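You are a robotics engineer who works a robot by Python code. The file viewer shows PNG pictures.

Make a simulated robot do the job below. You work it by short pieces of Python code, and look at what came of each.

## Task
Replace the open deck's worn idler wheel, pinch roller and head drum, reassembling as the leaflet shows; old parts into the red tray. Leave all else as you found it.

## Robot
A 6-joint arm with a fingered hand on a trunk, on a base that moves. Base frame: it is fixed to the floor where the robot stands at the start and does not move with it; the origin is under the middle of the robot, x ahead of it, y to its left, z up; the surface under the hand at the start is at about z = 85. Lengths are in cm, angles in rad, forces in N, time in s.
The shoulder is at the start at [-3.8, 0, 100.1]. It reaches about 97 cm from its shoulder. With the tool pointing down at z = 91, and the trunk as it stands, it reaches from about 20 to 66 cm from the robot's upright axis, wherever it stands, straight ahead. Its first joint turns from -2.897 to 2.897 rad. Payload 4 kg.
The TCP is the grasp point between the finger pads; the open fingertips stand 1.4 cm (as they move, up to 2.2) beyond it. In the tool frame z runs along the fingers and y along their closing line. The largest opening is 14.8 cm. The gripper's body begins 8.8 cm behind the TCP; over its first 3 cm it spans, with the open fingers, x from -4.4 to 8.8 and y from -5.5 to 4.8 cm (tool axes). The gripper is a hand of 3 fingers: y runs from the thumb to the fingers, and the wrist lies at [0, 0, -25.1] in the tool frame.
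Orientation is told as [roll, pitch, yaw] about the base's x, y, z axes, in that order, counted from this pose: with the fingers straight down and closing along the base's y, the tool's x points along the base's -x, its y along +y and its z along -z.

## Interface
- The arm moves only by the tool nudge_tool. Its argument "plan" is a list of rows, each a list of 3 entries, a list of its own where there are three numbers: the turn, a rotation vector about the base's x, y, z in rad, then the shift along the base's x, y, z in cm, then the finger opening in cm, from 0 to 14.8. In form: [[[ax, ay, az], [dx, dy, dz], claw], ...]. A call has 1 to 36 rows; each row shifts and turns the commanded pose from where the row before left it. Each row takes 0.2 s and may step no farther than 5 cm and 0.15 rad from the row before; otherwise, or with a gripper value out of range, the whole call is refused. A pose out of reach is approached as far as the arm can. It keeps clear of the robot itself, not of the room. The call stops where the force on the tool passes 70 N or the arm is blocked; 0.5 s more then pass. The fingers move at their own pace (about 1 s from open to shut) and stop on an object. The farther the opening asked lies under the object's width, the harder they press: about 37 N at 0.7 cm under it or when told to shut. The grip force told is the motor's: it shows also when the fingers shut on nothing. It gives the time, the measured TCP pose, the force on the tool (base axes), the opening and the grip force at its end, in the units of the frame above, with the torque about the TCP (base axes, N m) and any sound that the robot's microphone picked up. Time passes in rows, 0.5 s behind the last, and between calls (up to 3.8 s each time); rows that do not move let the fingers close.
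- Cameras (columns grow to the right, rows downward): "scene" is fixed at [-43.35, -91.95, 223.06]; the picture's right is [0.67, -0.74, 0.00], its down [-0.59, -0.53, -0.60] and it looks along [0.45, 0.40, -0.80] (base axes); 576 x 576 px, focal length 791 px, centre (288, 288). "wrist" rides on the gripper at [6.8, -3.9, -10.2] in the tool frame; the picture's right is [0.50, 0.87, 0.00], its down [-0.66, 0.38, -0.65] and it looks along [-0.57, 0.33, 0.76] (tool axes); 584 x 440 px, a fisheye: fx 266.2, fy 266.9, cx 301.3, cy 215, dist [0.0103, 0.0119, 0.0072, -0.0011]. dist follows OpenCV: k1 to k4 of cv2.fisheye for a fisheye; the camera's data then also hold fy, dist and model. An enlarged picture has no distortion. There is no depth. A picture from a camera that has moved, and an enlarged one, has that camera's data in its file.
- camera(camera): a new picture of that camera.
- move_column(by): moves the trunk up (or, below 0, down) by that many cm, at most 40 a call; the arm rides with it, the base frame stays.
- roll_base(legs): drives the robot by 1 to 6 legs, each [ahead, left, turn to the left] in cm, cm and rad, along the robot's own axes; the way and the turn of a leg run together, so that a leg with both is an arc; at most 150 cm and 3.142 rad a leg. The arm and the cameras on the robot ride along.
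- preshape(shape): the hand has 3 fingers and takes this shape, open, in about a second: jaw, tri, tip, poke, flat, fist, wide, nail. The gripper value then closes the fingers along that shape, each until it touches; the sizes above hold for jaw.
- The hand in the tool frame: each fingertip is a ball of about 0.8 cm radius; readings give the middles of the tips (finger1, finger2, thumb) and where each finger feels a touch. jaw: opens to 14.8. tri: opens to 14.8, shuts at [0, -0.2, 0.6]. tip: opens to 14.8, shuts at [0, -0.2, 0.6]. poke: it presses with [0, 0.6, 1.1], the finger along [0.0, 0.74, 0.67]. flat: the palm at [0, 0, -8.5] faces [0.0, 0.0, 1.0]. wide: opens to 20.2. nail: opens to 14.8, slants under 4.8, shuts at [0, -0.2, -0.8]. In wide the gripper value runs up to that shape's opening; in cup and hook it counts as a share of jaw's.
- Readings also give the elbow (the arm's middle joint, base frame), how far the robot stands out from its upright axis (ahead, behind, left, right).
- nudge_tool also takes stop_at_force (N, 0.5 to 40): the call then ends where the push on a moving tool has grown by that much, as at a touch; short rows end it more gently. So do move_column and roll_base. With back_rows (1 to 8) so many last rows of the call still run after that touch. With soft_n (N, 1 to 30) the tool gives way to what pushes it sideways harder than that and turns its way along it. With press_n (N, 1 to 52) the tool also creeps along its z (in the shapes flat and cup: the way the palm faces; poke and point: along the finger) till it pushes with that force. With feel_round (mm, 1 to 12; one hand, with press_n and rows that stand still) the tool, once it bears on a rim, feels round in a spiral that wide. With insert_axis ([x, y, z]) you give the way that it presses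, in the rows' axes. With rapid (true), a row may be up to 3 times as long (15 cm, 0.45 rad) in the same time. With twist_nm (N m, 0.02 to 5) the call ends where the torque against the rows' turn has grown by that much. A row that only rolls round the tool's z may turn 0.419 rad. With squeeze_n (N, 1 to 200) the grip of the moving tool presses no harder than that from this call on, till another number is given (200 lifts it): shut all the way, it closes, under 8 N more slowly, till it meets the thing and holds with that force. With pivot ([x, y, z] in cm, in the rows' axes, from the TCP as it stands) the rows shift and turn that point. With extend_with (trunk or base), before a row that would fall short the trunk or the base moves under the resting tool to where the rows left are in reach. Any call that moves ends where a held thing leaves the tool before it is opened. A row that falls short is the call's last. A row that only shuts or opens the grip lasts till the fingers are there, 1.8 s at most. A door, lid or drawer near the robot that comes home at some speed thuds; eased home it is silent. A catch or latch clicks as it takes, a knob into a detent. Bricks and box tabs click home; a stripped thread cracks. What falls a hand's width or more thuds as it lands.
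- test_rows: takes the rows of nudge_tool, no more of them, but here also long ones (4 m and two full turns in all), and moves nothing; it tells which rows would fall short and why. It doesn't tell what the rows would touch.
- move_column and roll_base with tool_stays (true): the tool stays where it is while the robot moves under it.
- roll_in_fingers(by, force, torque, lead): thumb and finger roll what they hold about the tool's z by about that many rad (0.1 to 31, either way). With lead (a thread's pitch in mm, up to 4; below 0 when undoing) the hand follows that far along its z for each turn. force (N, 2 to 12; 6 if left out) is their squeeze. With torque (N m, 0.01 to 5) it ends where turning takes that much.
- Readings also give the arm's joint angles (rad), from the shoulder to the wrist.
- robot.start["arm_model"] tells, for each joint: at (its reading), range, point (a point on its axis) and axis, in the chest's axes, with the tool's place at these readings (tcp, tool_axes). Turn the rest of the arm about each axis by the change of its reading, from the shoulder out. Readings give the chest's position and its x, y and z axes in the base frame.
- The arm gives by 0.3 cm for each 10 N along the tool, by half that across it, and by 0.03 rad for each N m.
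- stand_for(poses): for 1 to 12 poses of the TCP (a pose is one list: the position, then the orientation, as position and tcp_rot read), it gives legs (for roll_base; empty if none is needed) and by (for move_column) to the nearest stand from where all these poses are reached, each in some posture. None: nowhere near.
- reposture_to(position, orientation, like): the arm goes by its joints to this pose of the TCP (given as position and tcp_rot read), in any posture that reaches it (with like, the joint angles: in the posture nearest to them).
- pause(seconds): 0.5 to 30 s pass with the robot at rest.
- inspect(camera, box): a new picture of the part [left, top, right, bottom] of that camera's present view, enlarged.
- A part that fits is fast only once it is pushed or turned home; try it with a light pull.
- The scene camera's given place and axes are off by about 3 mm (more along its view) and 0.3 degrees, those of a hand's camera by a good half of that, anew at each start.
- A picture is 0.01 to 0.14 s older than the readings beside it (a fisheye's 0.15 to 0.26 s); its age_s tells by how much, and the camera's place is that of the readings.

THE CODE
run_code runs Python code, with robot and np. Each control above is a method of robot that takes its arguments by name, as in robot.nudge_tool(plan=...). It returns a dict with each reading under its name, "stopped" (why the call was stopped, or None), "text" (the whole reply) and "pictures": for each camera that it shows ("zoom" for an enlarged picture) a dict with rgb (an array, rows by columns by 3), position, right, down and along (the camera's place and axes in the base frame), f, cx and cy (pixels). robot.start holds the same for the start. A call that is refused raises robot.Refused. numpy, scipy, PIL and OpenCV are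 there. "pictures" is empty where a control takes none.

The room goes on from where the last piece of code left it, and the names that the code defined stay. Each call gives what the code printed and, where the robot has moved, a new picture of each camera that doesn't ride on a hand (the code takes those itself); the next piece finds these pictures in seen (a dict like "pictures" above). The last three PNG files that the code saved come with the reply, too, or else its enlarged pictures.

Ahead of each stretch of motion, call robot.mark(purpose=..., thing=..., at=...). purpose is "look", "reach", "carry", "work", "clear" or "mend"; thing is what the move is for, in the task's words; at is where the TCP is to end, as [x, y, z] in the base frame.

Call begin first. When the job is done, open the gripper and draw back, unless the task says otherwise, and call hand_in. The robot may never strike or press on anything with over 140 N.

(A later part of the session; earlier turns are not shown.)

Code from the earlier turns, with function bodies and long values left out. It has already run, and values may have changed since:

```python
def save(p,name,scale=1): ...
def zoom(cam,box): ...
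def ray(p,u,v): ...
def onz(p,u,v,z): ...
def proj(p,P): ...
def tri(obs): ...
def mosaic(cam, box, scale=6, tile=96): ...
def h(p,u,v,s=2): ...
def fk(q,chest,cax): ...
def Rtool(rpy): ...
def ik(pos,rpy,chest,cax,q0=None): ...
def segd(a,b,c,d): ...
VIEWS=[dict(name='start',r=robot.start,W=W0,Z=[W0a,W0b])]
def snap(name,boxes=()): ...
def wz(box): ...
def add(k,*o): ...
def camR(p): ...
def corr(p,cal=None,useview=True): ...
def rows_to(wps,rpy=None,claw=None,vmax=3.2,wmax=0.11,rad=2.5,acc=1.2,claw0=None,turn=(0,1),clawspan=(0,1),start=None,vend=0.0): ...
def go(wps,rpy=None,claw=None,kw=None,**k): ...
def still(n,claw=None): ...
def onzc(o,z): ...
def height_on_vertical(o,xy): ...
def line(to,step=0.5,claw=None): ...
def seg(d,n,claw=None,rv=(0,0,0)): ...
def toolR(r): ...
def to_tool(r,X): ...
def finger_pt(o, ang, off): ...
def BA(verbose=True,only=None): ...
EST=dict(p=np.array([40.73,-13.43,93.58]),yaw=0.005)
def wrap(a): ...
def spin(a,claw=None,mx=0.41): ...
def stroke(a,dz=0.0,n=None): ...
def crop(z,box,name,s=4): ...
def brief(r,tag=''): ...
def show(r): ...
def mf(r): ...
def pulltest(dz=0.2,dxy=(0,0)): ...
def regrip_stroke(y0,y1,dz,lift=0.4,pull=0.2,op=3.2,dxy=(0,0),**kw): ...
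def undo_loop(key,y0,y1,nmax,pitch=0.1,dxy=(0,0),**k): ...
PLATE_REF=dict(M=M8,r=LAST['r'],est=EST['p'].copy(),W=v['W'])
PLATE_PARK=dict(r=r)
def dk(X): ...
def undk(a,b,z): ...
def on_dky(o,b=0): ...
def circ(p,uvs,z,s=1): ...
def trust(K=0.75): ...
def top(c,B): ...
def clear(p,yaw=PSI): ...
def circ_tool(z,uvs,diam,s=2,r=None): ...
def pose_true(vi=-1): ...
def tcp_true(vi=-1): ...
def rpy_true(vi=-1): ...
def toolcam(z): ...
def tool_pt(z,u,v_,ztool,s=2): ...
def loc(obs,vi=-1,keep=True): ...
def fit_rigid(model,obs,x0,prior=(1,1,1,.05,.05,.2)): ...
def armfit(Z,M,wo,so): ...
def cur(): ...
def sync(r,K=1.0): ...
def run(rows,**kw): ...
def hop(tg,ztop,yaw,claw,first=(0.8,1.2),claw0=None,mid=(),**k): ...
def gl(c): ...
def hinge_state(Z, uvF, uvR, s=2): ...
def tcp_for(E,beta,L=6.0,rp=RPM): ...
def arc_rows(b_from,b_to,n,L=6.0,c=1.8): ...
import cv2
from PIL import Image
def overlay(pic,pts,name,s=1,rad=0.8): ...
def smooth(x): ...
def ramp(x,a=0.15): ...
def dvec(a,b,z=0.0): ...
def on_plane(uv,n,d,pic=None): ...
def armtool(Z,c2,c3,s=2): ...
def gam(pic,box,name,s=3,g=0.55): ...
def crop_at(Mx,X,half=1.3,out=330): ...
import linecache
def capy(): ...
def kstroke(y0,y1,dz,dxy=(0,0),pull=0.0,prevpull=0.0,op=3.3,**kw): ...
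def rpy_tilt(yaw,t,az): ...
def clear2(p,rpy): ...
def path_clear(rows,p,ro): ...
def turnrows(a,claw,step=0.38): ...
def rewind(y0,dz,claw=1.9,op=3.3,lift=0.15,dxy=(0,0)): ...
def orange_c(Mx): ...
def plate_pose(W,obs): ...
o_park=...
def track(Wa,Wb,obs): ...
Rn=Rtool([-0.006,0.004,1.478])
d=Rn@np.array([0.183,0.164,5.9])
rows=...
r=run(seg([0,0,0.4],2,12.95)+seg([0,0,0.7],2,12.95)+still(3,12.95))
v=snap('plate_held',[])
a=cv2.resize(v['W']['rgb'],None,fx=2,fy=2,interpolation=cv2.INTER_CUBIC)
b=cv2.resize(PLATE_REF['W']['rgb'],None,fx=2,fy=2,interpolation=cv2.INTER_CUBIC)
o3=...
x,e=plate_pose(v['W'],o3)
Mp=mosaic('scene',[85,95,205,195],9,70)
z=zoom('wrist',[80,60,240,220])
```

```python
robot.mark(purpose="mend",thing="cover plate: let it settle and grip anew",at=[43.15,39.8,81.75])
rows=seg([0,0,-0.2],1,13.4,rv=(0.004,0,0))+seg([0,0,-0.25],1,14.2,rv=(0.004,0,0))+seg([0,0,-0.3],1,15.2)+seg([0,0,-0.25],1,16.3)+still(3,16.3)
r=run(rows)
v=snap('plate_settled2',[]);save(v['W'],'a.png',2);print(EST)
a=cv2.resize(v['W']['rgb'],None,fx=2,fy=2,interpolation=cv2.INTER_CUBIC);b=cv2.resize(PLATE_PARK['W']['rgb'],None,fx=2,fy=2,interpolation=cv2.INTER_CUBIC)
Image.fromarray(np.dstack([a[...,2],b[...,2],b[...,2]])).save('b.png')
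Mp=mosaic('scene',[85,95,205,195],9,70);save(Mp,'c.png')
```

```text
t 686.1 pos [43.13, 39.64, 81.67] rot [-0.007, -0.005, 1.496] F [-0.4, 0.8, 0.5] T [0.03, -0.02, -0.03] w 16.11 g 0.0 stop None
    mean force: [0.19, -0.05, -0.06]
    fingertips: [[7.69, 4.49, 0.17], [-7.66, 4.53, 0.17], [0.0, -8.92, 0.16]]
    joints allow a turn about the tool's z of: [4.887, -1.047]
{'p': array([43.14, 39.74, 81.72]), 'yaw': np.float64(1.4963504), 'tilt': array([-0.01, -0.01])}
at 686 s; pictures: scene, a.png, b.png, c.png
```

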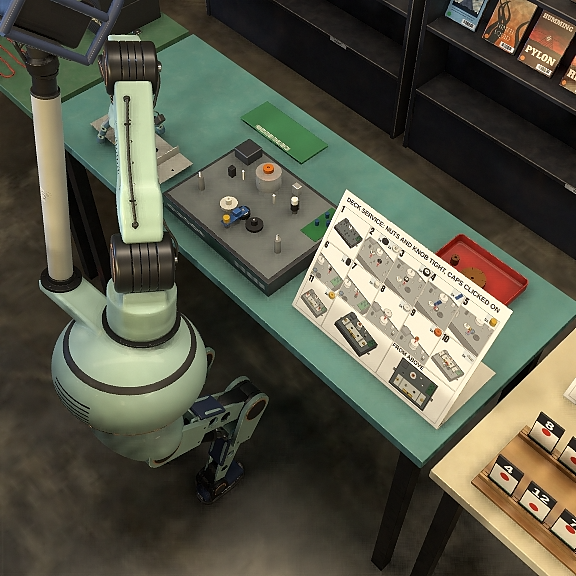

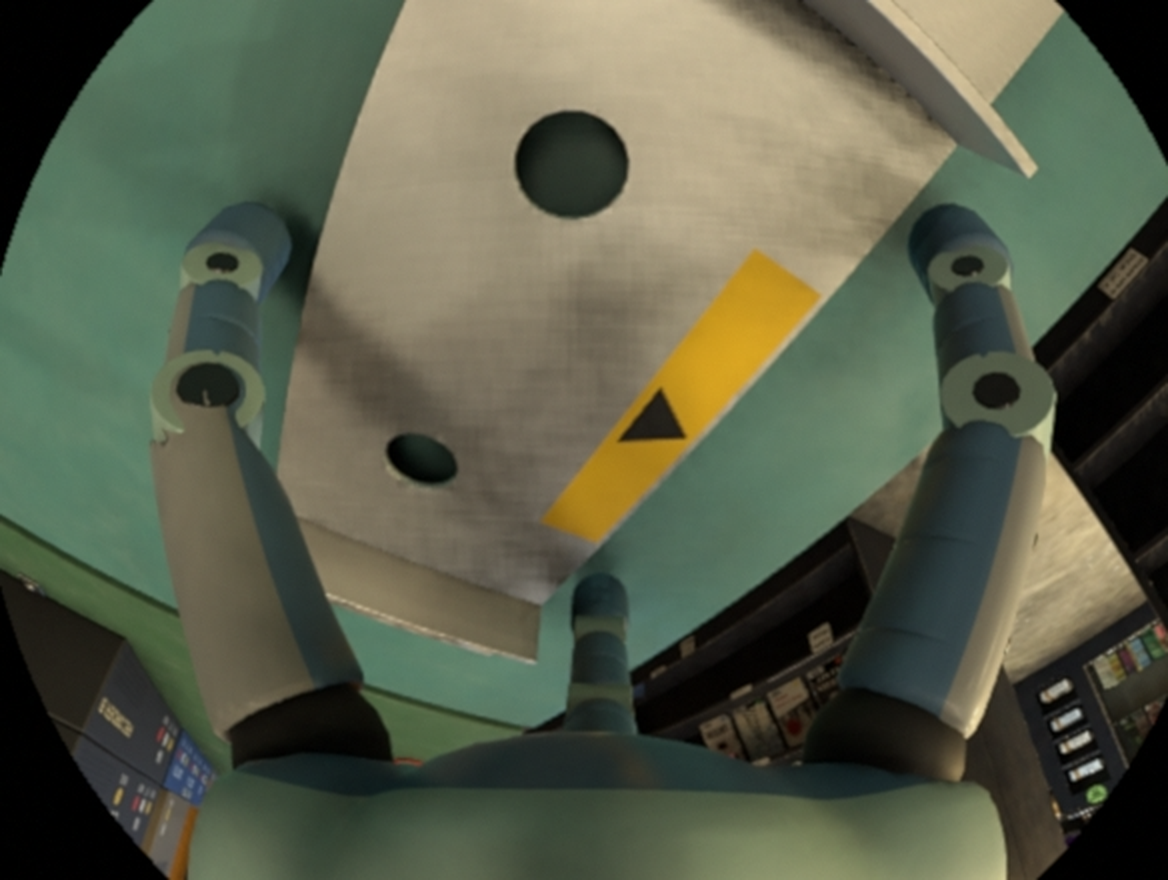

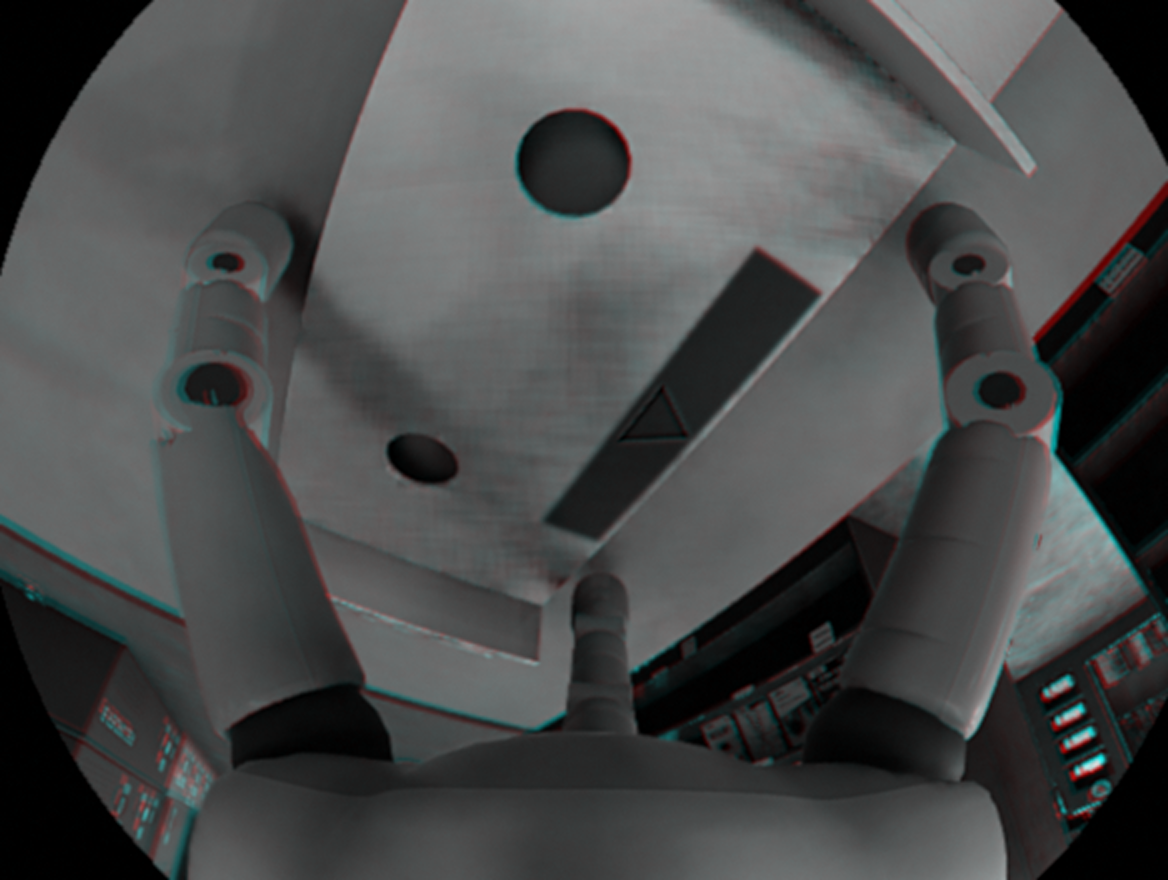

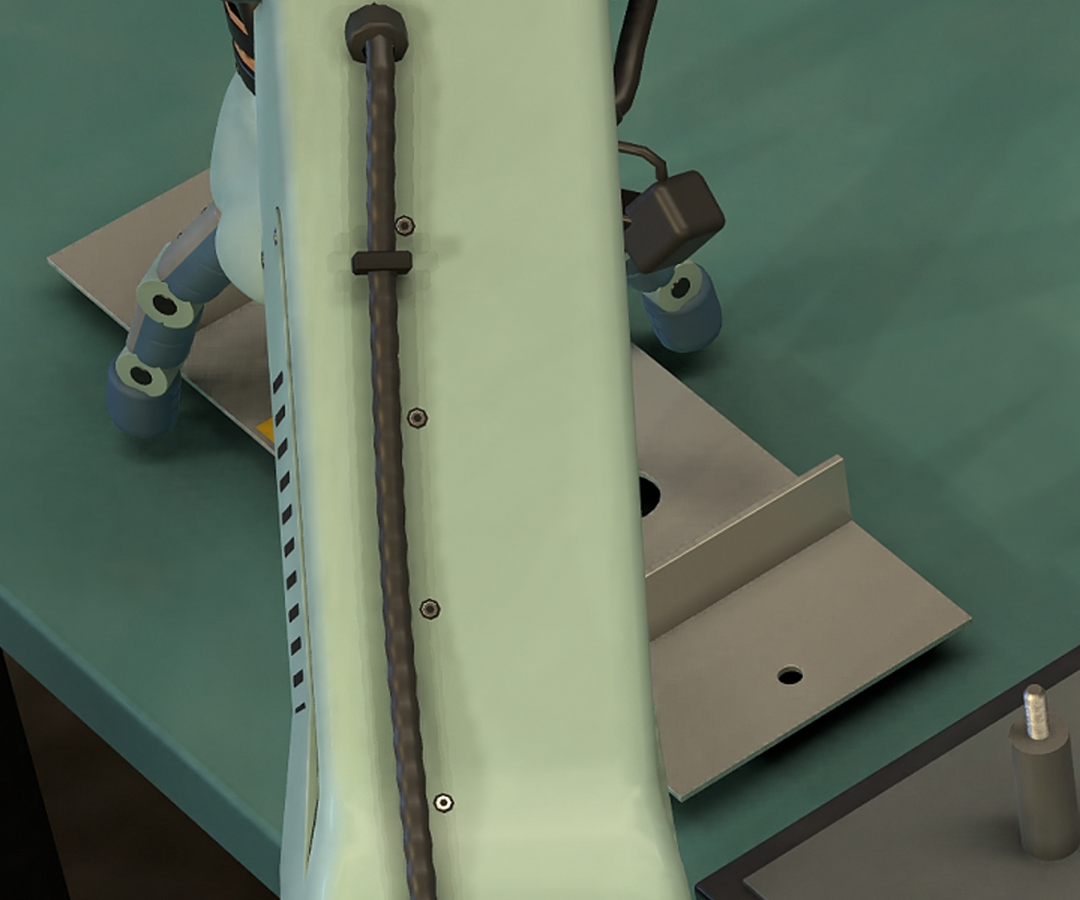

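```python
r=run(still(4,13.7),squeeze_n=7)
v=snap('plate_grip2',[]);save(v['W'],'a.png',2)
a=cv2.resize(v['W']['rgb'],None,fx=2,fy=2,interpolation=cv2.INTER_CUBIC);b=cv2.resize(PLATE_REF['W']['rgb'],None,fx=2,fy=2,interpolation=cv2.INTER_CUBIC)
Image.fromarray(np.dstack([a[...,2],b[...,2],b[...,2]])).save('b.png')
```

```text
t 687.8 pos [43.16, 39.65, 81.69] rot [-0.007, -0.005, 1.496] F [1.5, -1.2, 0.9] T [0.0, -0.05, -0.01] w 13.17 g 1.5 stop None
    mean force: [-0.29, 0.08, 0.33]
    fingertips: [[5.61, 3.4, 0.75], [-5.62, 3.41, 0.68], [0.0, -8.36, 0.64]]
    touch: [[5.71, 2.76, -0.02], [-5.78, 2.82, 0.02], [-0.02, -7.6, 0.33]]
    joints allow a turn about the tool's z of: [4.887, -1.047]
at 688 s; pictures: scene, a.png, b.png
```

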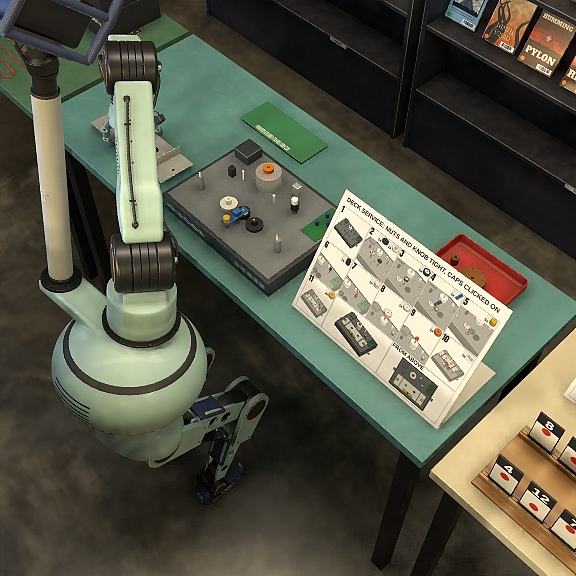

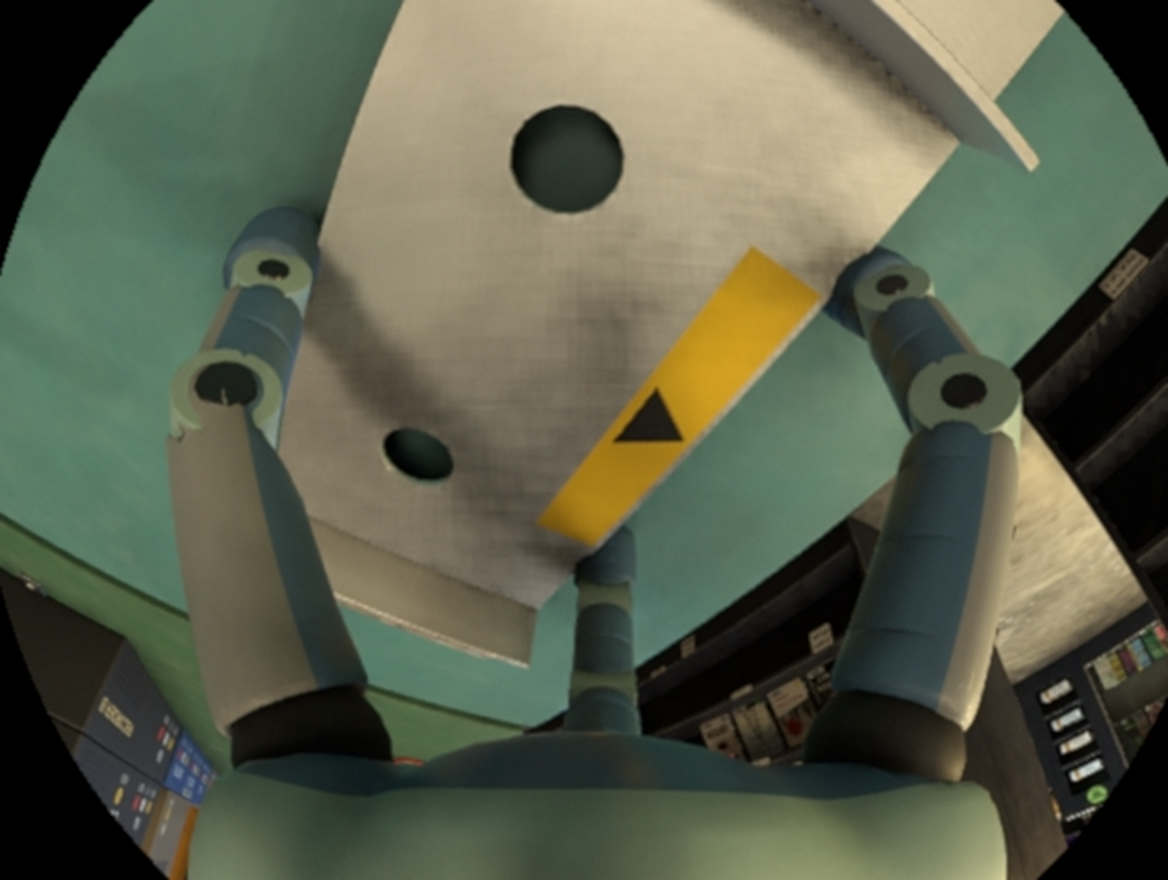

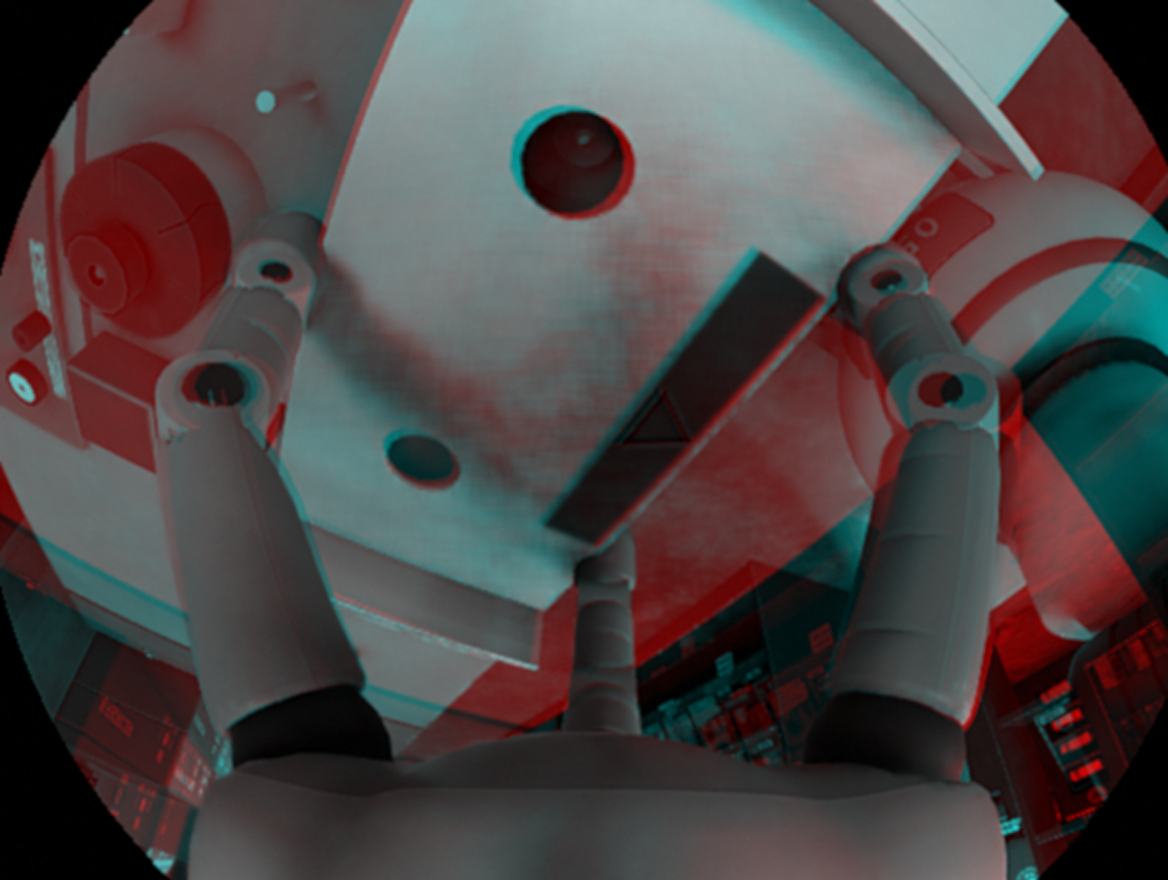

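```python
r=run(still(4,12.7),squeeze_n=7)
v=snap('plate_grip3',[]);save(v['W'],'a.png',2)
a=cv2.resize(v['W']['rgb'],None,fx=2,fy=2,interpolation=cv2.INTER_CUBIC);b=cv2.resize(VIEWS[-2]['W']['rgb'],None,fx=2,fy=2,interpolation=cv2.INTER_CUBIC)
Image.fromarray(np.dstack([a[...,2],b[...,2],b[...,2]])).save('b.png')
```

```text
t 689.1 pos [43.14, 39.65, 81.68] rot [-0.007, -0.005, 1.496] F [0.4, 0.3, -0.9] T [0.02, -0.04, -0.01] w 12.49 g 1.2 stop None
    mean force: [0.82, -0.11, 0.21]
    fingertips: [[5.4, 3.33, 0.72], [-5.43, 3.32, 0.64], [-0.03, -8.16, 0.54]]
    touch: [[5.61, 2.84, -0.3], [-5.74, 2.94, -0.17], [-0.03, -7.53, 0.51]]
    joints allow a turn about the tool's z of: [4.887, -1.047]
at 689 s; pictures: scene, a.png, b.png
```

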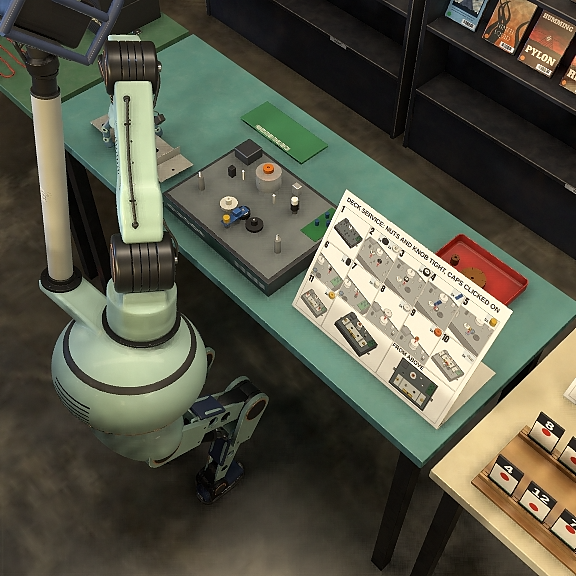

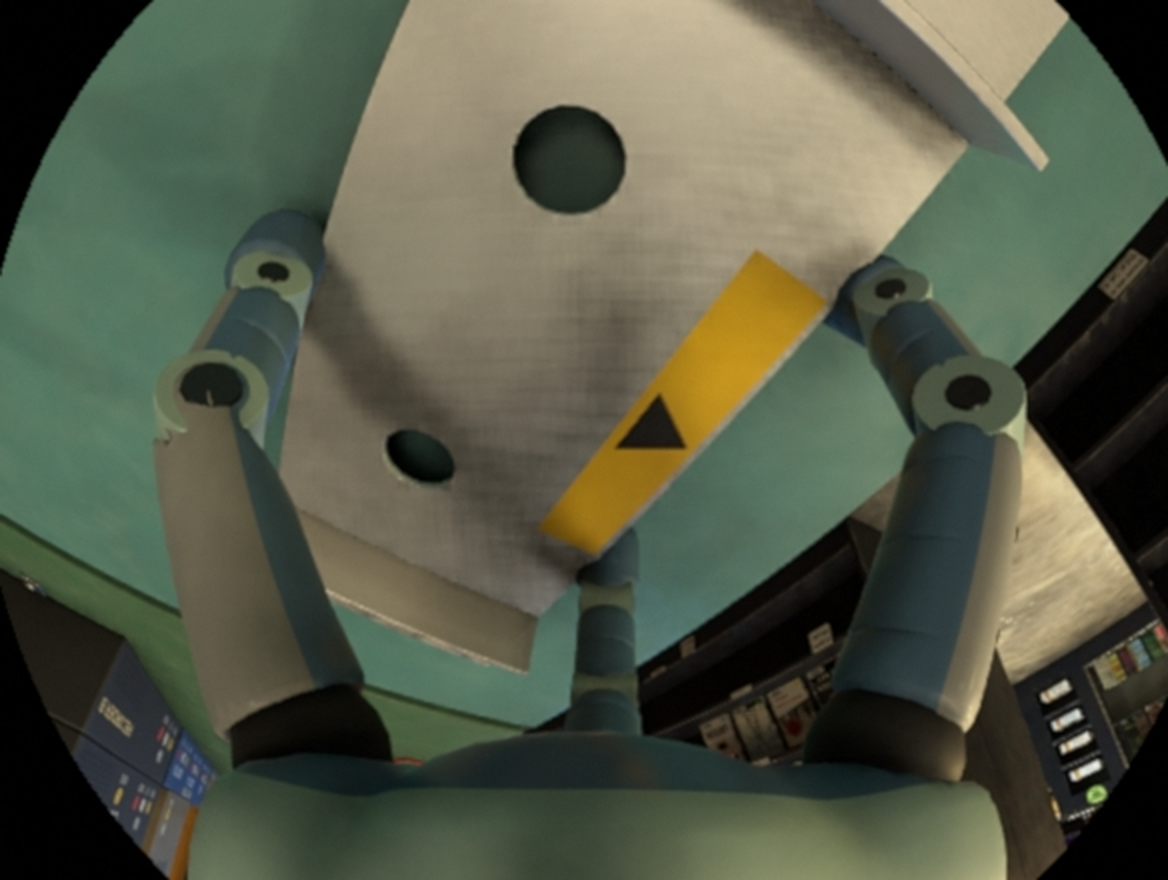

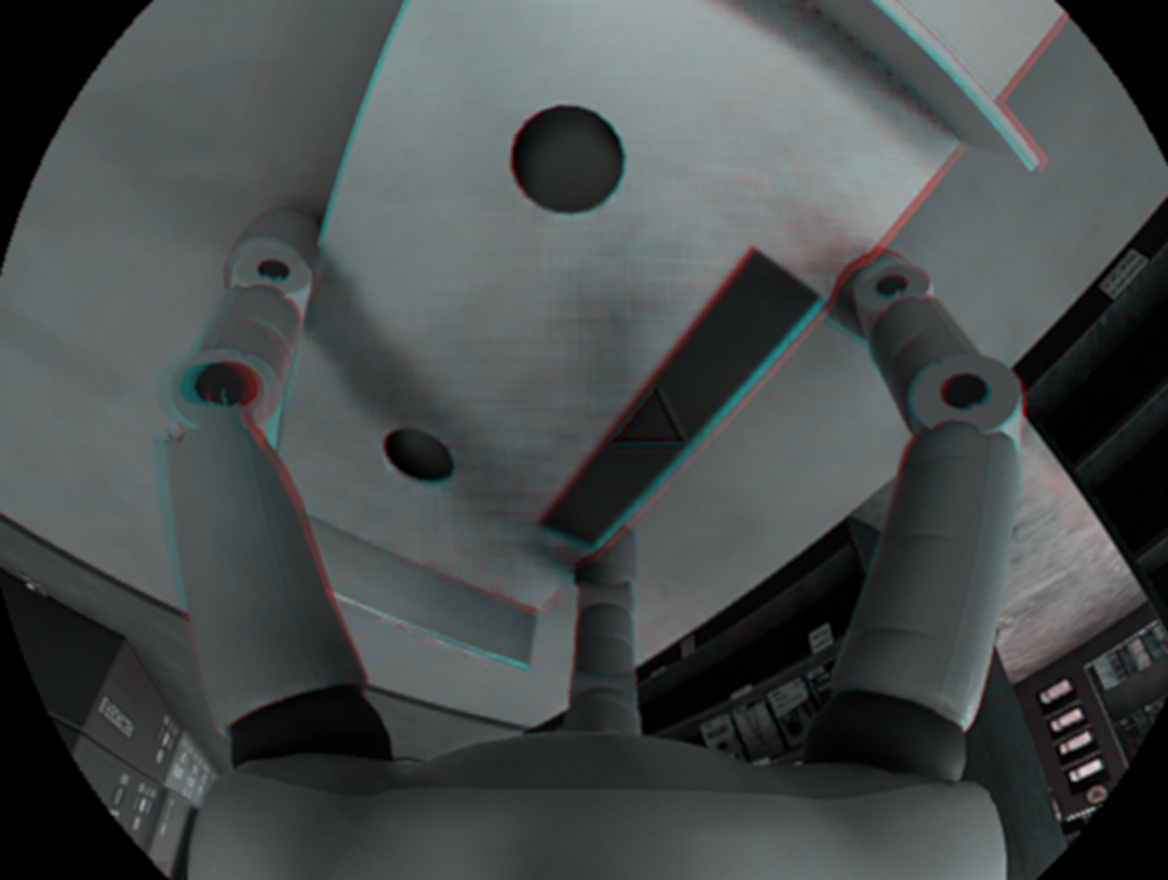

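```python
robot.mark(purpose="mend",thing="cover plate: grip its edges with the middle of the tips",at=[43.25,39.7,82.05])
# lower the thumb side (base +x) a little: turn about base +y
rows=still(1,13.8)+still(1,15.0)+still(1,16.2)+seg([0.12,0,0.33],2,16.2,rv=(0.005,0.024,0))+still(1,16.2)
r=run(rows)
v=snap('plate_open3',[]);Wo=v['W']
r=run(still(5,13.7),squeeze_n=7)
v=snap('plate_grip4',[]);save(v['W'],'a.png',2)
a=cv2.resize(v['W']['rgb'],None,fx=2,fy=2,interpolation=cv2.INTER_CUBIC);b=cv2.resize(Wo['rgb'],None,fx=2,fy=2,interpolation=cv2.INTER_CUBIC)
Image.fromarray(np.dstack([a[...,2],b[...,2],b[...,2]])).save('b.png');print(EST)
```

```text
t 691.8 pos [43.29, 39.75, 81.99] rot [0.011, -0.012, 1.495] F [0.2, 0.0, 0.0] T [0.01, 0.02, 0.0] w 16.07 g 0.0 stop None
    fingertips: [[7.79, 4.43, 0.25], [-7.73, 4.44, 0.19], [-0.02, -8.92, 0.17]]
    joints allow a turn about the tool's z of: [4.887, -0.873]
t 693.7 pos [43.3, 39.74, 81.98] rot [0.011, -0.012, 1.495] F [-0.7, 0.1, -0.5] T [0.02, -0.04, 0.0] w 13.27 g 1.5 stop None
    mean force: [-0.3, 0.17, -0.09]
    fingertips: [[5.99, 3.5, 0.72], [-6.08, 3.59, 0.55], [0.02, -8.15, 0.62]]
    touch: [[6.1, 2.91, 0.22], [-6.12, 2.84, 0.36], [-0.01, -7.48, 0.47]]
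    joints allow a turn about the tool's z of: [4.887, -0.873]
{'p': array([43.29, 39.72, 82.  ]), 'yaw': np.float64(1.49540541184), 'tilt': array([ 0.01, -0.01])}
at 694 s; pictures: scene, a.png, b.png
```

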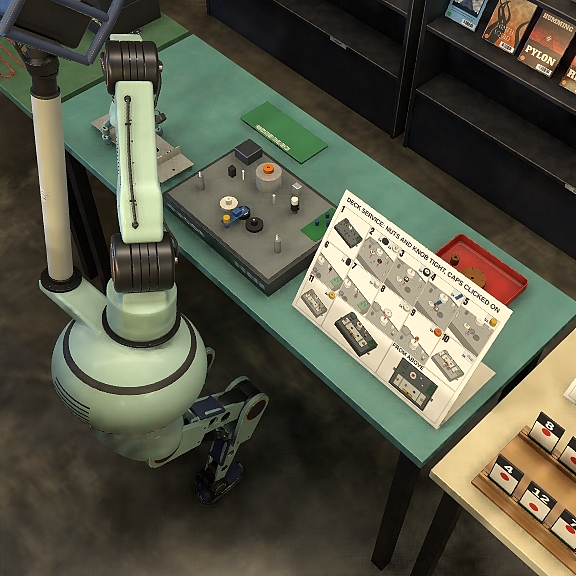

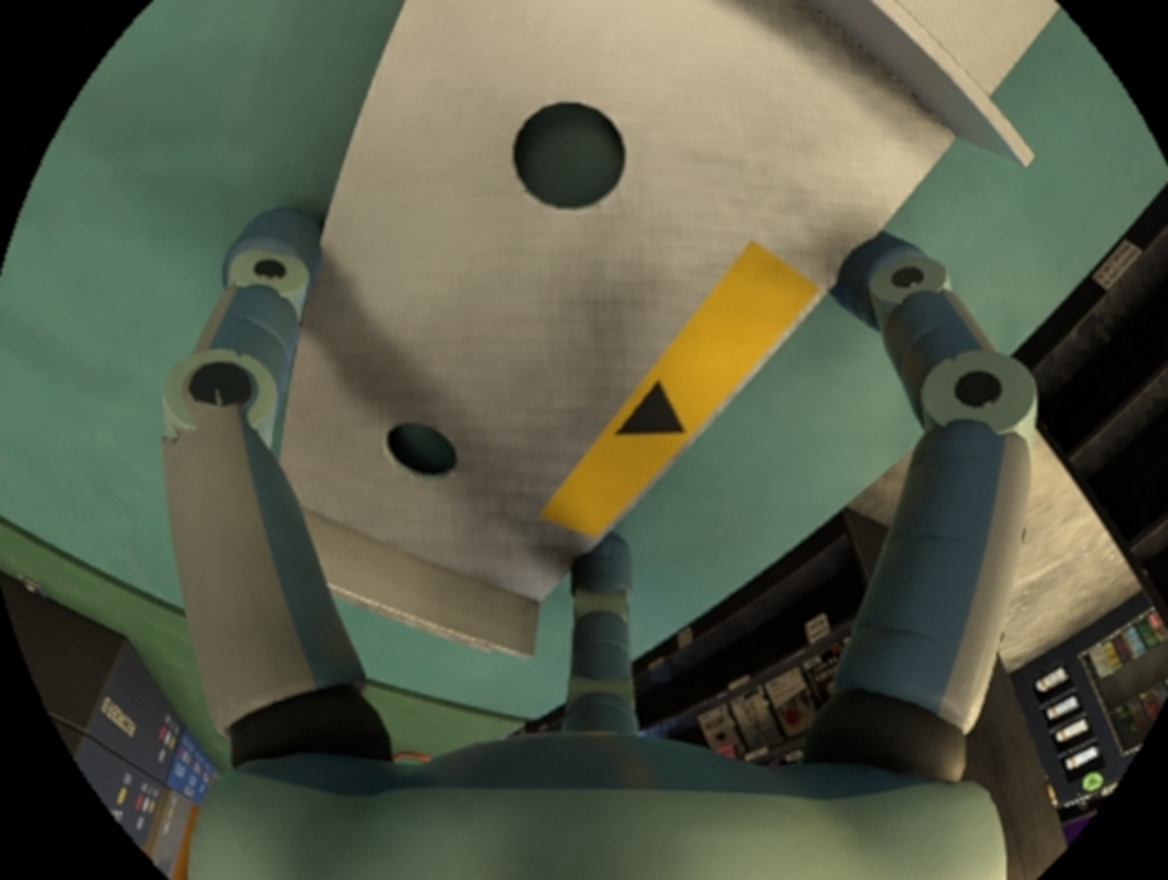

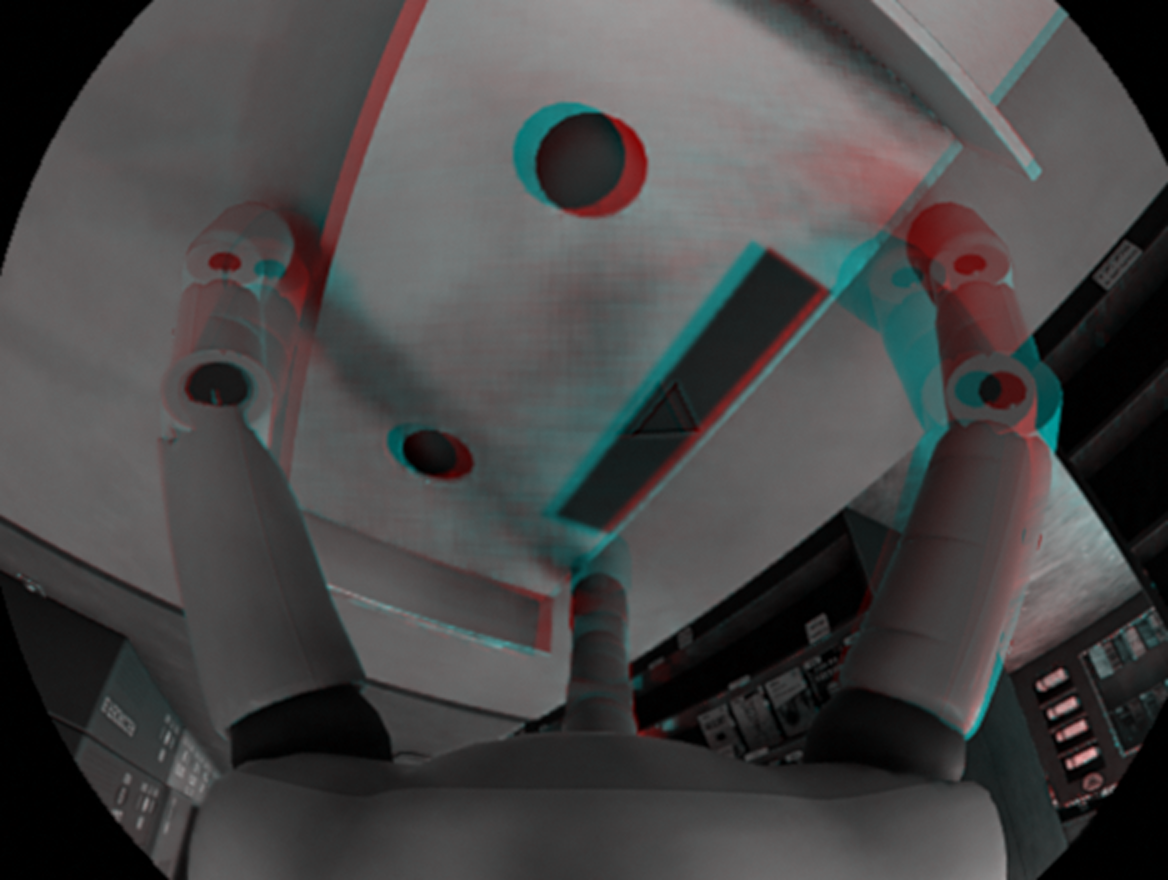

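```python
def refine(W,obs0,Wref=None,oref=None):
    """find the features by matching patches of the reference picture (blue channel, normalised)"""
    Wref=Wref or PLATE_PARK['W'];oref=oref or o_park
    S=4
    A=cv2.resize(Wref['rgb'],None,fx=S,fy=S,interpolation=cv2.INTER_CUBIC).astype(np.float32);B=cv2.resize(W['rgb'],None,fx=S,fy=S,interpolation=cv2.INTER_CUBIC).astype(np.float32)
    out={}
    for k,(u,v_) in oref.items():
        hw={'holeR':140,'holeL':90}.get(k,36);sr=70
        u0,v0=int(round(u*2)),int(round(v_*2));u1,v1=int(obs0[k][0]*2),int(obs0[k][1]*2)
        T=A[v0-hw:v0+hw+1,u0-hw:u0+hw+1];I=B[max(v1-hw-sr,0):v1+hw+sr+1,u1-hw-sr:u1+hw+sr+1]
        res=cv2.matchTemplate(I,T,cv2.TM_CCOEFF_NORMED);_,mx,_,ml=cv2.minMaxLoc(res)
        if mx>0.8: out[k]=((u1-hw-sr+ml[0]+hw)/2,(max(v1-hw-sr,0)+ml[1]+hw)/2)
    return out
def ppose(W):
    o=refine(W,o_park);x,e=plate_pose(W,o)
    print(len(o),'centre',np.round(x[:3],2),'rot',np.round(x[3:]*1000),'res %.4f'%e);return x
for vv in VIEWS[-8:]:
    if vv['name'] in ('plate_down','plate_settled2','plate_grip2','plate_grip3','plate_open3','plate_grip4'):
        print(vv['name'],vv['r']['tcp_rot'],end=' ');ppose(vv['W'])
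print('park',end=' ');ppose(PLATE_PARK['W']);print('ref',end=' ');ppose(PLATE_REF['W'])
Mp2=mosaic('scene',[150,135,205,195],16,60);save(Mp2,'a.png')
```

```text
plate_down [-0.013, 0.0, 1.492] 11 centre [ 0.28 -2.07 -0.21] rot [-29.   9.   8.] res 0.0031
plate_settled2 [-0.007, -0.005, 1.496] 11 centre [ 0.14 -2.2  -0.05] rot [-22.  15.  -0.] res 0.0024
plate_grip2 [-0.007, -0.005, 1.496] 10 centre [ 0.16 -2.32 -0.02] rot [-65.  22.  -3.] res 0.0088
plate_grip3 [-0.007, -0.005, 1.496] 10 centre [ 0.17 -2.26 -0.1 ] rot [-105.   22.   -7.] res 0.0128
plate_open3 [0.011, -0.012, 1.495] 11 centre [ 0.27 -1.84  0.2 ] rot [-8. 21. -4.] res 0.0031
plate_grip4 [0.011, -0.012, 1.495] 11 centre [ 0.21 -2.3   0.18] rot [-54.  23.  -4.] res 0.0034
park 11 centre [ 0.19 -2.18 -0.06] rot [-14.   5.   0.] res 0.0023
ref 9 centre [ 0.13 -2.09 -0.05] rot [-35.  20.  -2.] res 0.0144
at 694 s; pictures: a.png
```

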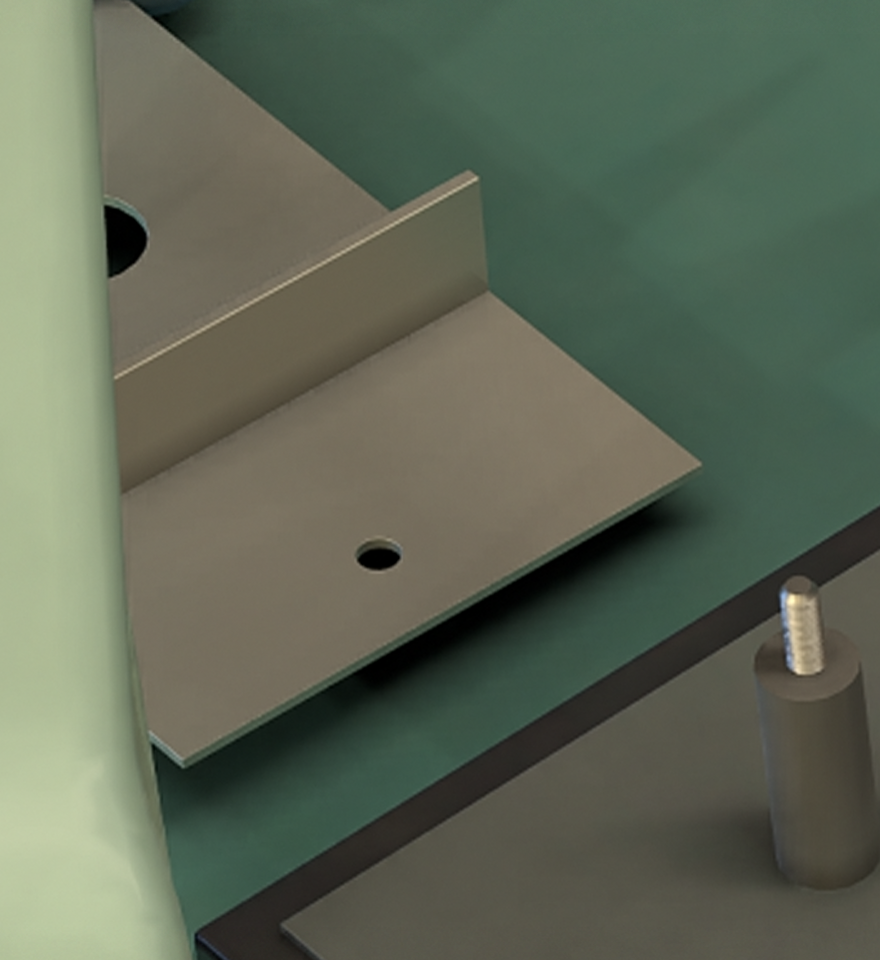

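```python
rows=still(1,14.6)+still(1,16.2)+seg([-0.1,0,-0.06],2,16.2,rv=(-0.012,0.039,0))+still(1,16.2)
r=run(rows)
v=snap('plate_open4',[]);x=ppose(v['W']);print(EST);save(v['W'],'a.png',2)
```

```text
t 696.1 pos [43.06, 39.77, 81.95] rot [0.052, 0.005, 1.493] F [-0.6, 0.5, 0.0] T [0.0, 0.03, 0.0] w 16.06 g 0.0 stop None
    fingertips: [[7.67, 4.45, 0.15], [-7.69, 4.41, 0.15], [-0.05, -8.82, 0.05]]
    joints allow a turn about the tool's z of: [4.887, -0.873]
11 centre [ 0.19 -2.34  0.13] rot [27.  6. -1.] res 0.0040
{'p': array([43.14, 39.74, 81.94]), 'yaw': np.float64(1.4944432471040001), 'tilt': array([0.05, 0.01])}
at 696 s; pictures: scene, a.png
```

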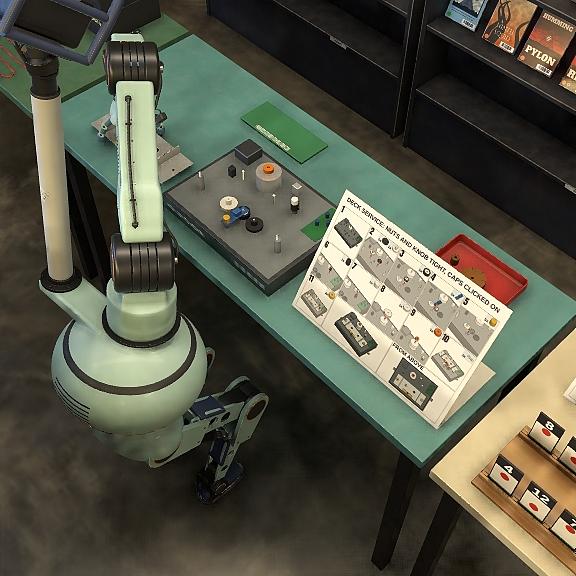

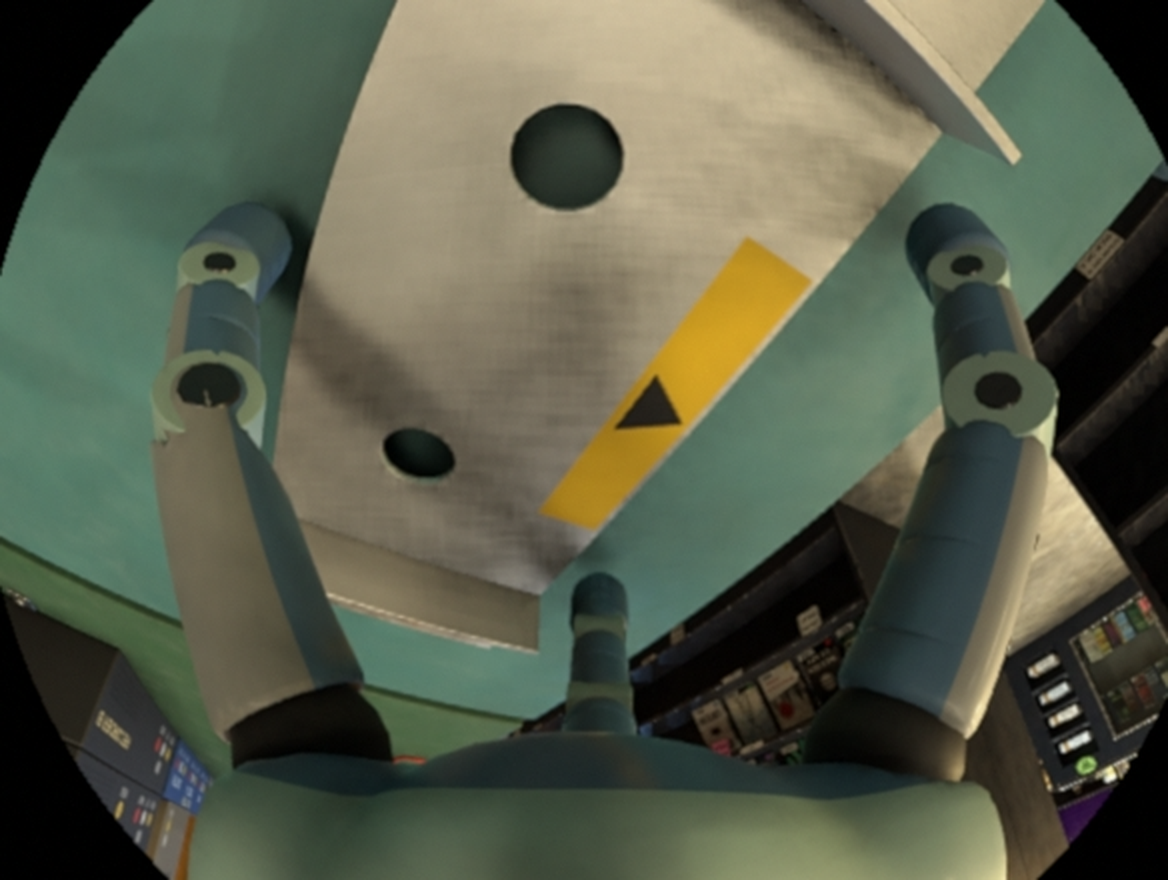

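```python
r=run(still(4,13.5),squeeze_n=7)
v=snap('plate_grip5',[]);x=ppose(v['W']);save(v['W'],'a.png',2)
```

```text
t 697.8 pos [43.03, 39.76, 81.97] rot [0.051, 0.005, 1.493] F [-0.5, 0.6, -0.6] T [0.01, 0.01, 0.01] w 13.2 g 1.5 stop None
    mean force: [-0.13, -0.01, 0.58]
    fingertips: [[5.84, 3.39, 0.76], [-5.95, 3.52, 0.63], [0.04, -8.14, 0.51]]
    touch: [[5.9, 2.83, 0.6], [-5.9, 2.87, 0.55], [-0.01, -7.51, 0.22]]
    joints allow a turn about the tool's z of: [4.887, -0.873]
10 centre [ 0.19 -2.27  0.15] rot [ 3.  9. -4.] res 0.0039
at 698 s; pictures: scene, a.png
```

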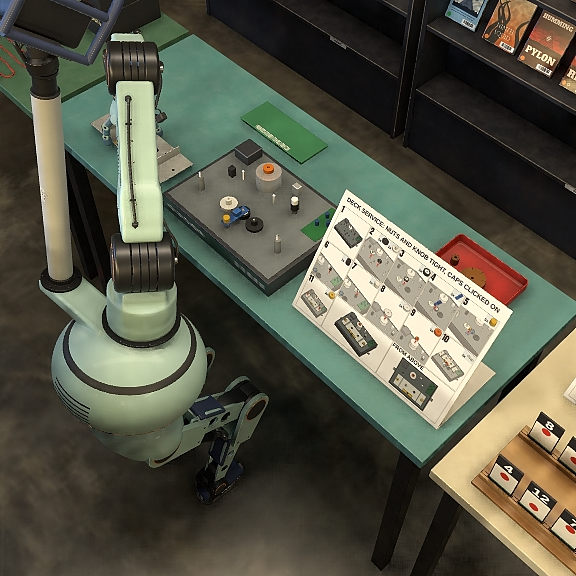

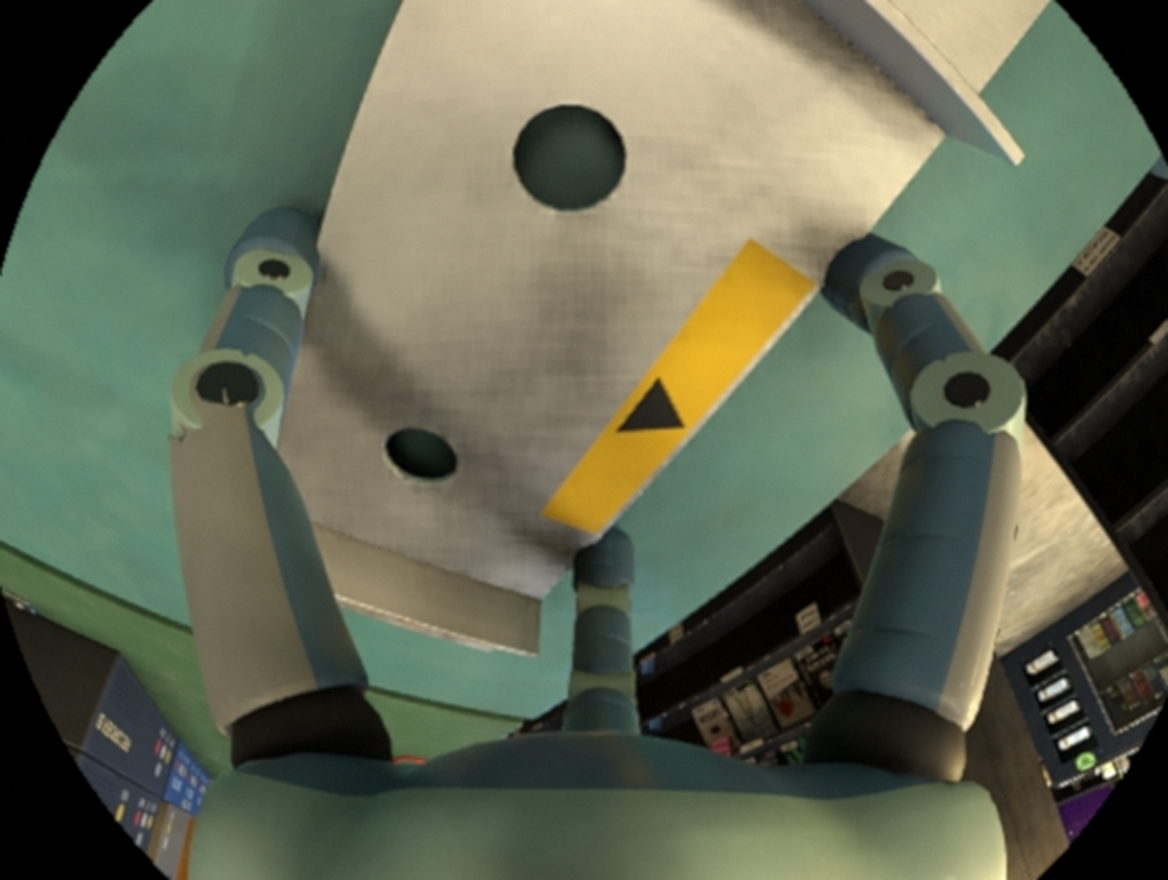

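```python
r=run(still(4,12.7),squeeze_n=8)
v=snap('plate_grip6',[]);x=ppose(v['W']);save(v['W'],'a.png',2)
```

```text
t 699.1 pos [43.06, 39.76, 81.95] rot [0.051, 0.005, 1.493] F [0.0, 1.3, 0.2] T [0.0, 0.02, 0.01] w 12.4 g 3.0 stop None
    mean force: [0.21, 0.0, 0.11]
    fingertips: [[5.15, 3.43, 0.69], [-5.21, 3.53, 0.68], [-0.06, -8.09, 0.54]]
    touch: [[5.19, 2.9, 0.45], [-5.24, 2.92, 0.42], [0.03, -7.49, 0.25]]
    joints allow a turn about the tool's z of: [4.887, -0.873]
10 centre [ 0.19 -2.24  0.1 ] rot [ 3. 13. -8.] res 0.0156
at 699 s; pictures: scene, a.png
```

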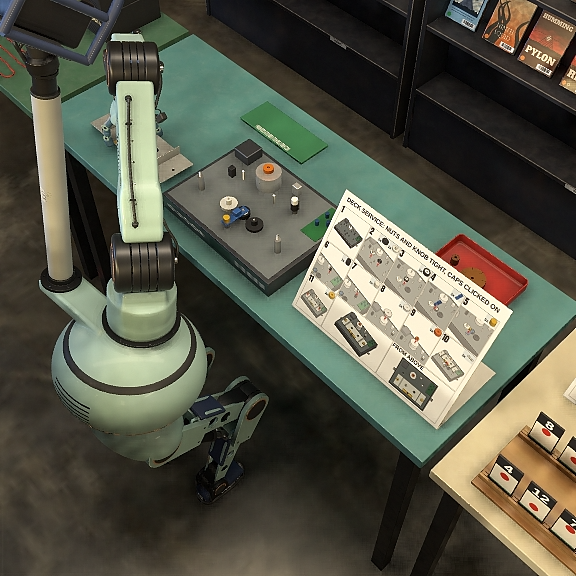

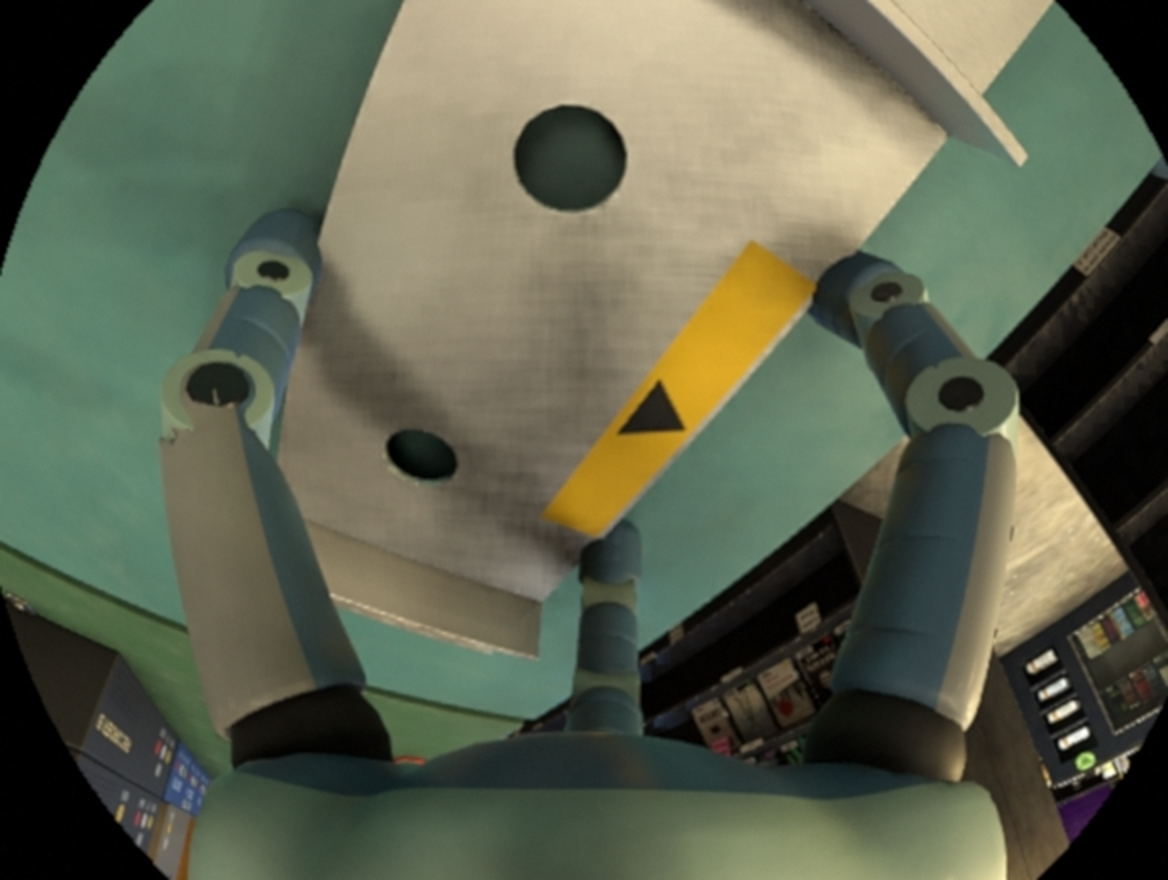

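```python
robot.mark(purpose="carry",thing="cover plate onto its studs",at=[39.5,0.17,89.4])
r=run(seg([0,0,0.6],4,12.7)+still(4,12.7))
v=snap('plate_lift2',[]);x=ppose(v['W']);save(v['W'],'a.png',2)
Mp=mosaic('scene',[85,95,205,195],9,70);save(Mp,'c.png')
```

```text
t 700.7 pos [43.09, 39.87, 82.47] rot [0.051, 0.005, 1.493] F [0.4, -0.3, -0.6] T [0.01, -0.03, -0.02] w 12.23 g 0.0 stop stopped in row 6: the held thing left the tool; the commanded pose is now the measured one
    mean force: [-0.56, -0.14, 0.35]
    fingertips: [[6.05, 3.42, 0.6], [-6.24, 3.56, 0.6], [0.01, -7.21, 0.65]]
    joints allow a turn about the tool's z of: [4.887, -0.873]
    stopped in row 6: the held thing left the tool; the commanded pose is now the measured one
11 centre [ 0.18 -2.78  0.6 ] rot [-165.   11.    8.] res 0.0039
at 701 s; pictures: scene, a.png, c.png
```

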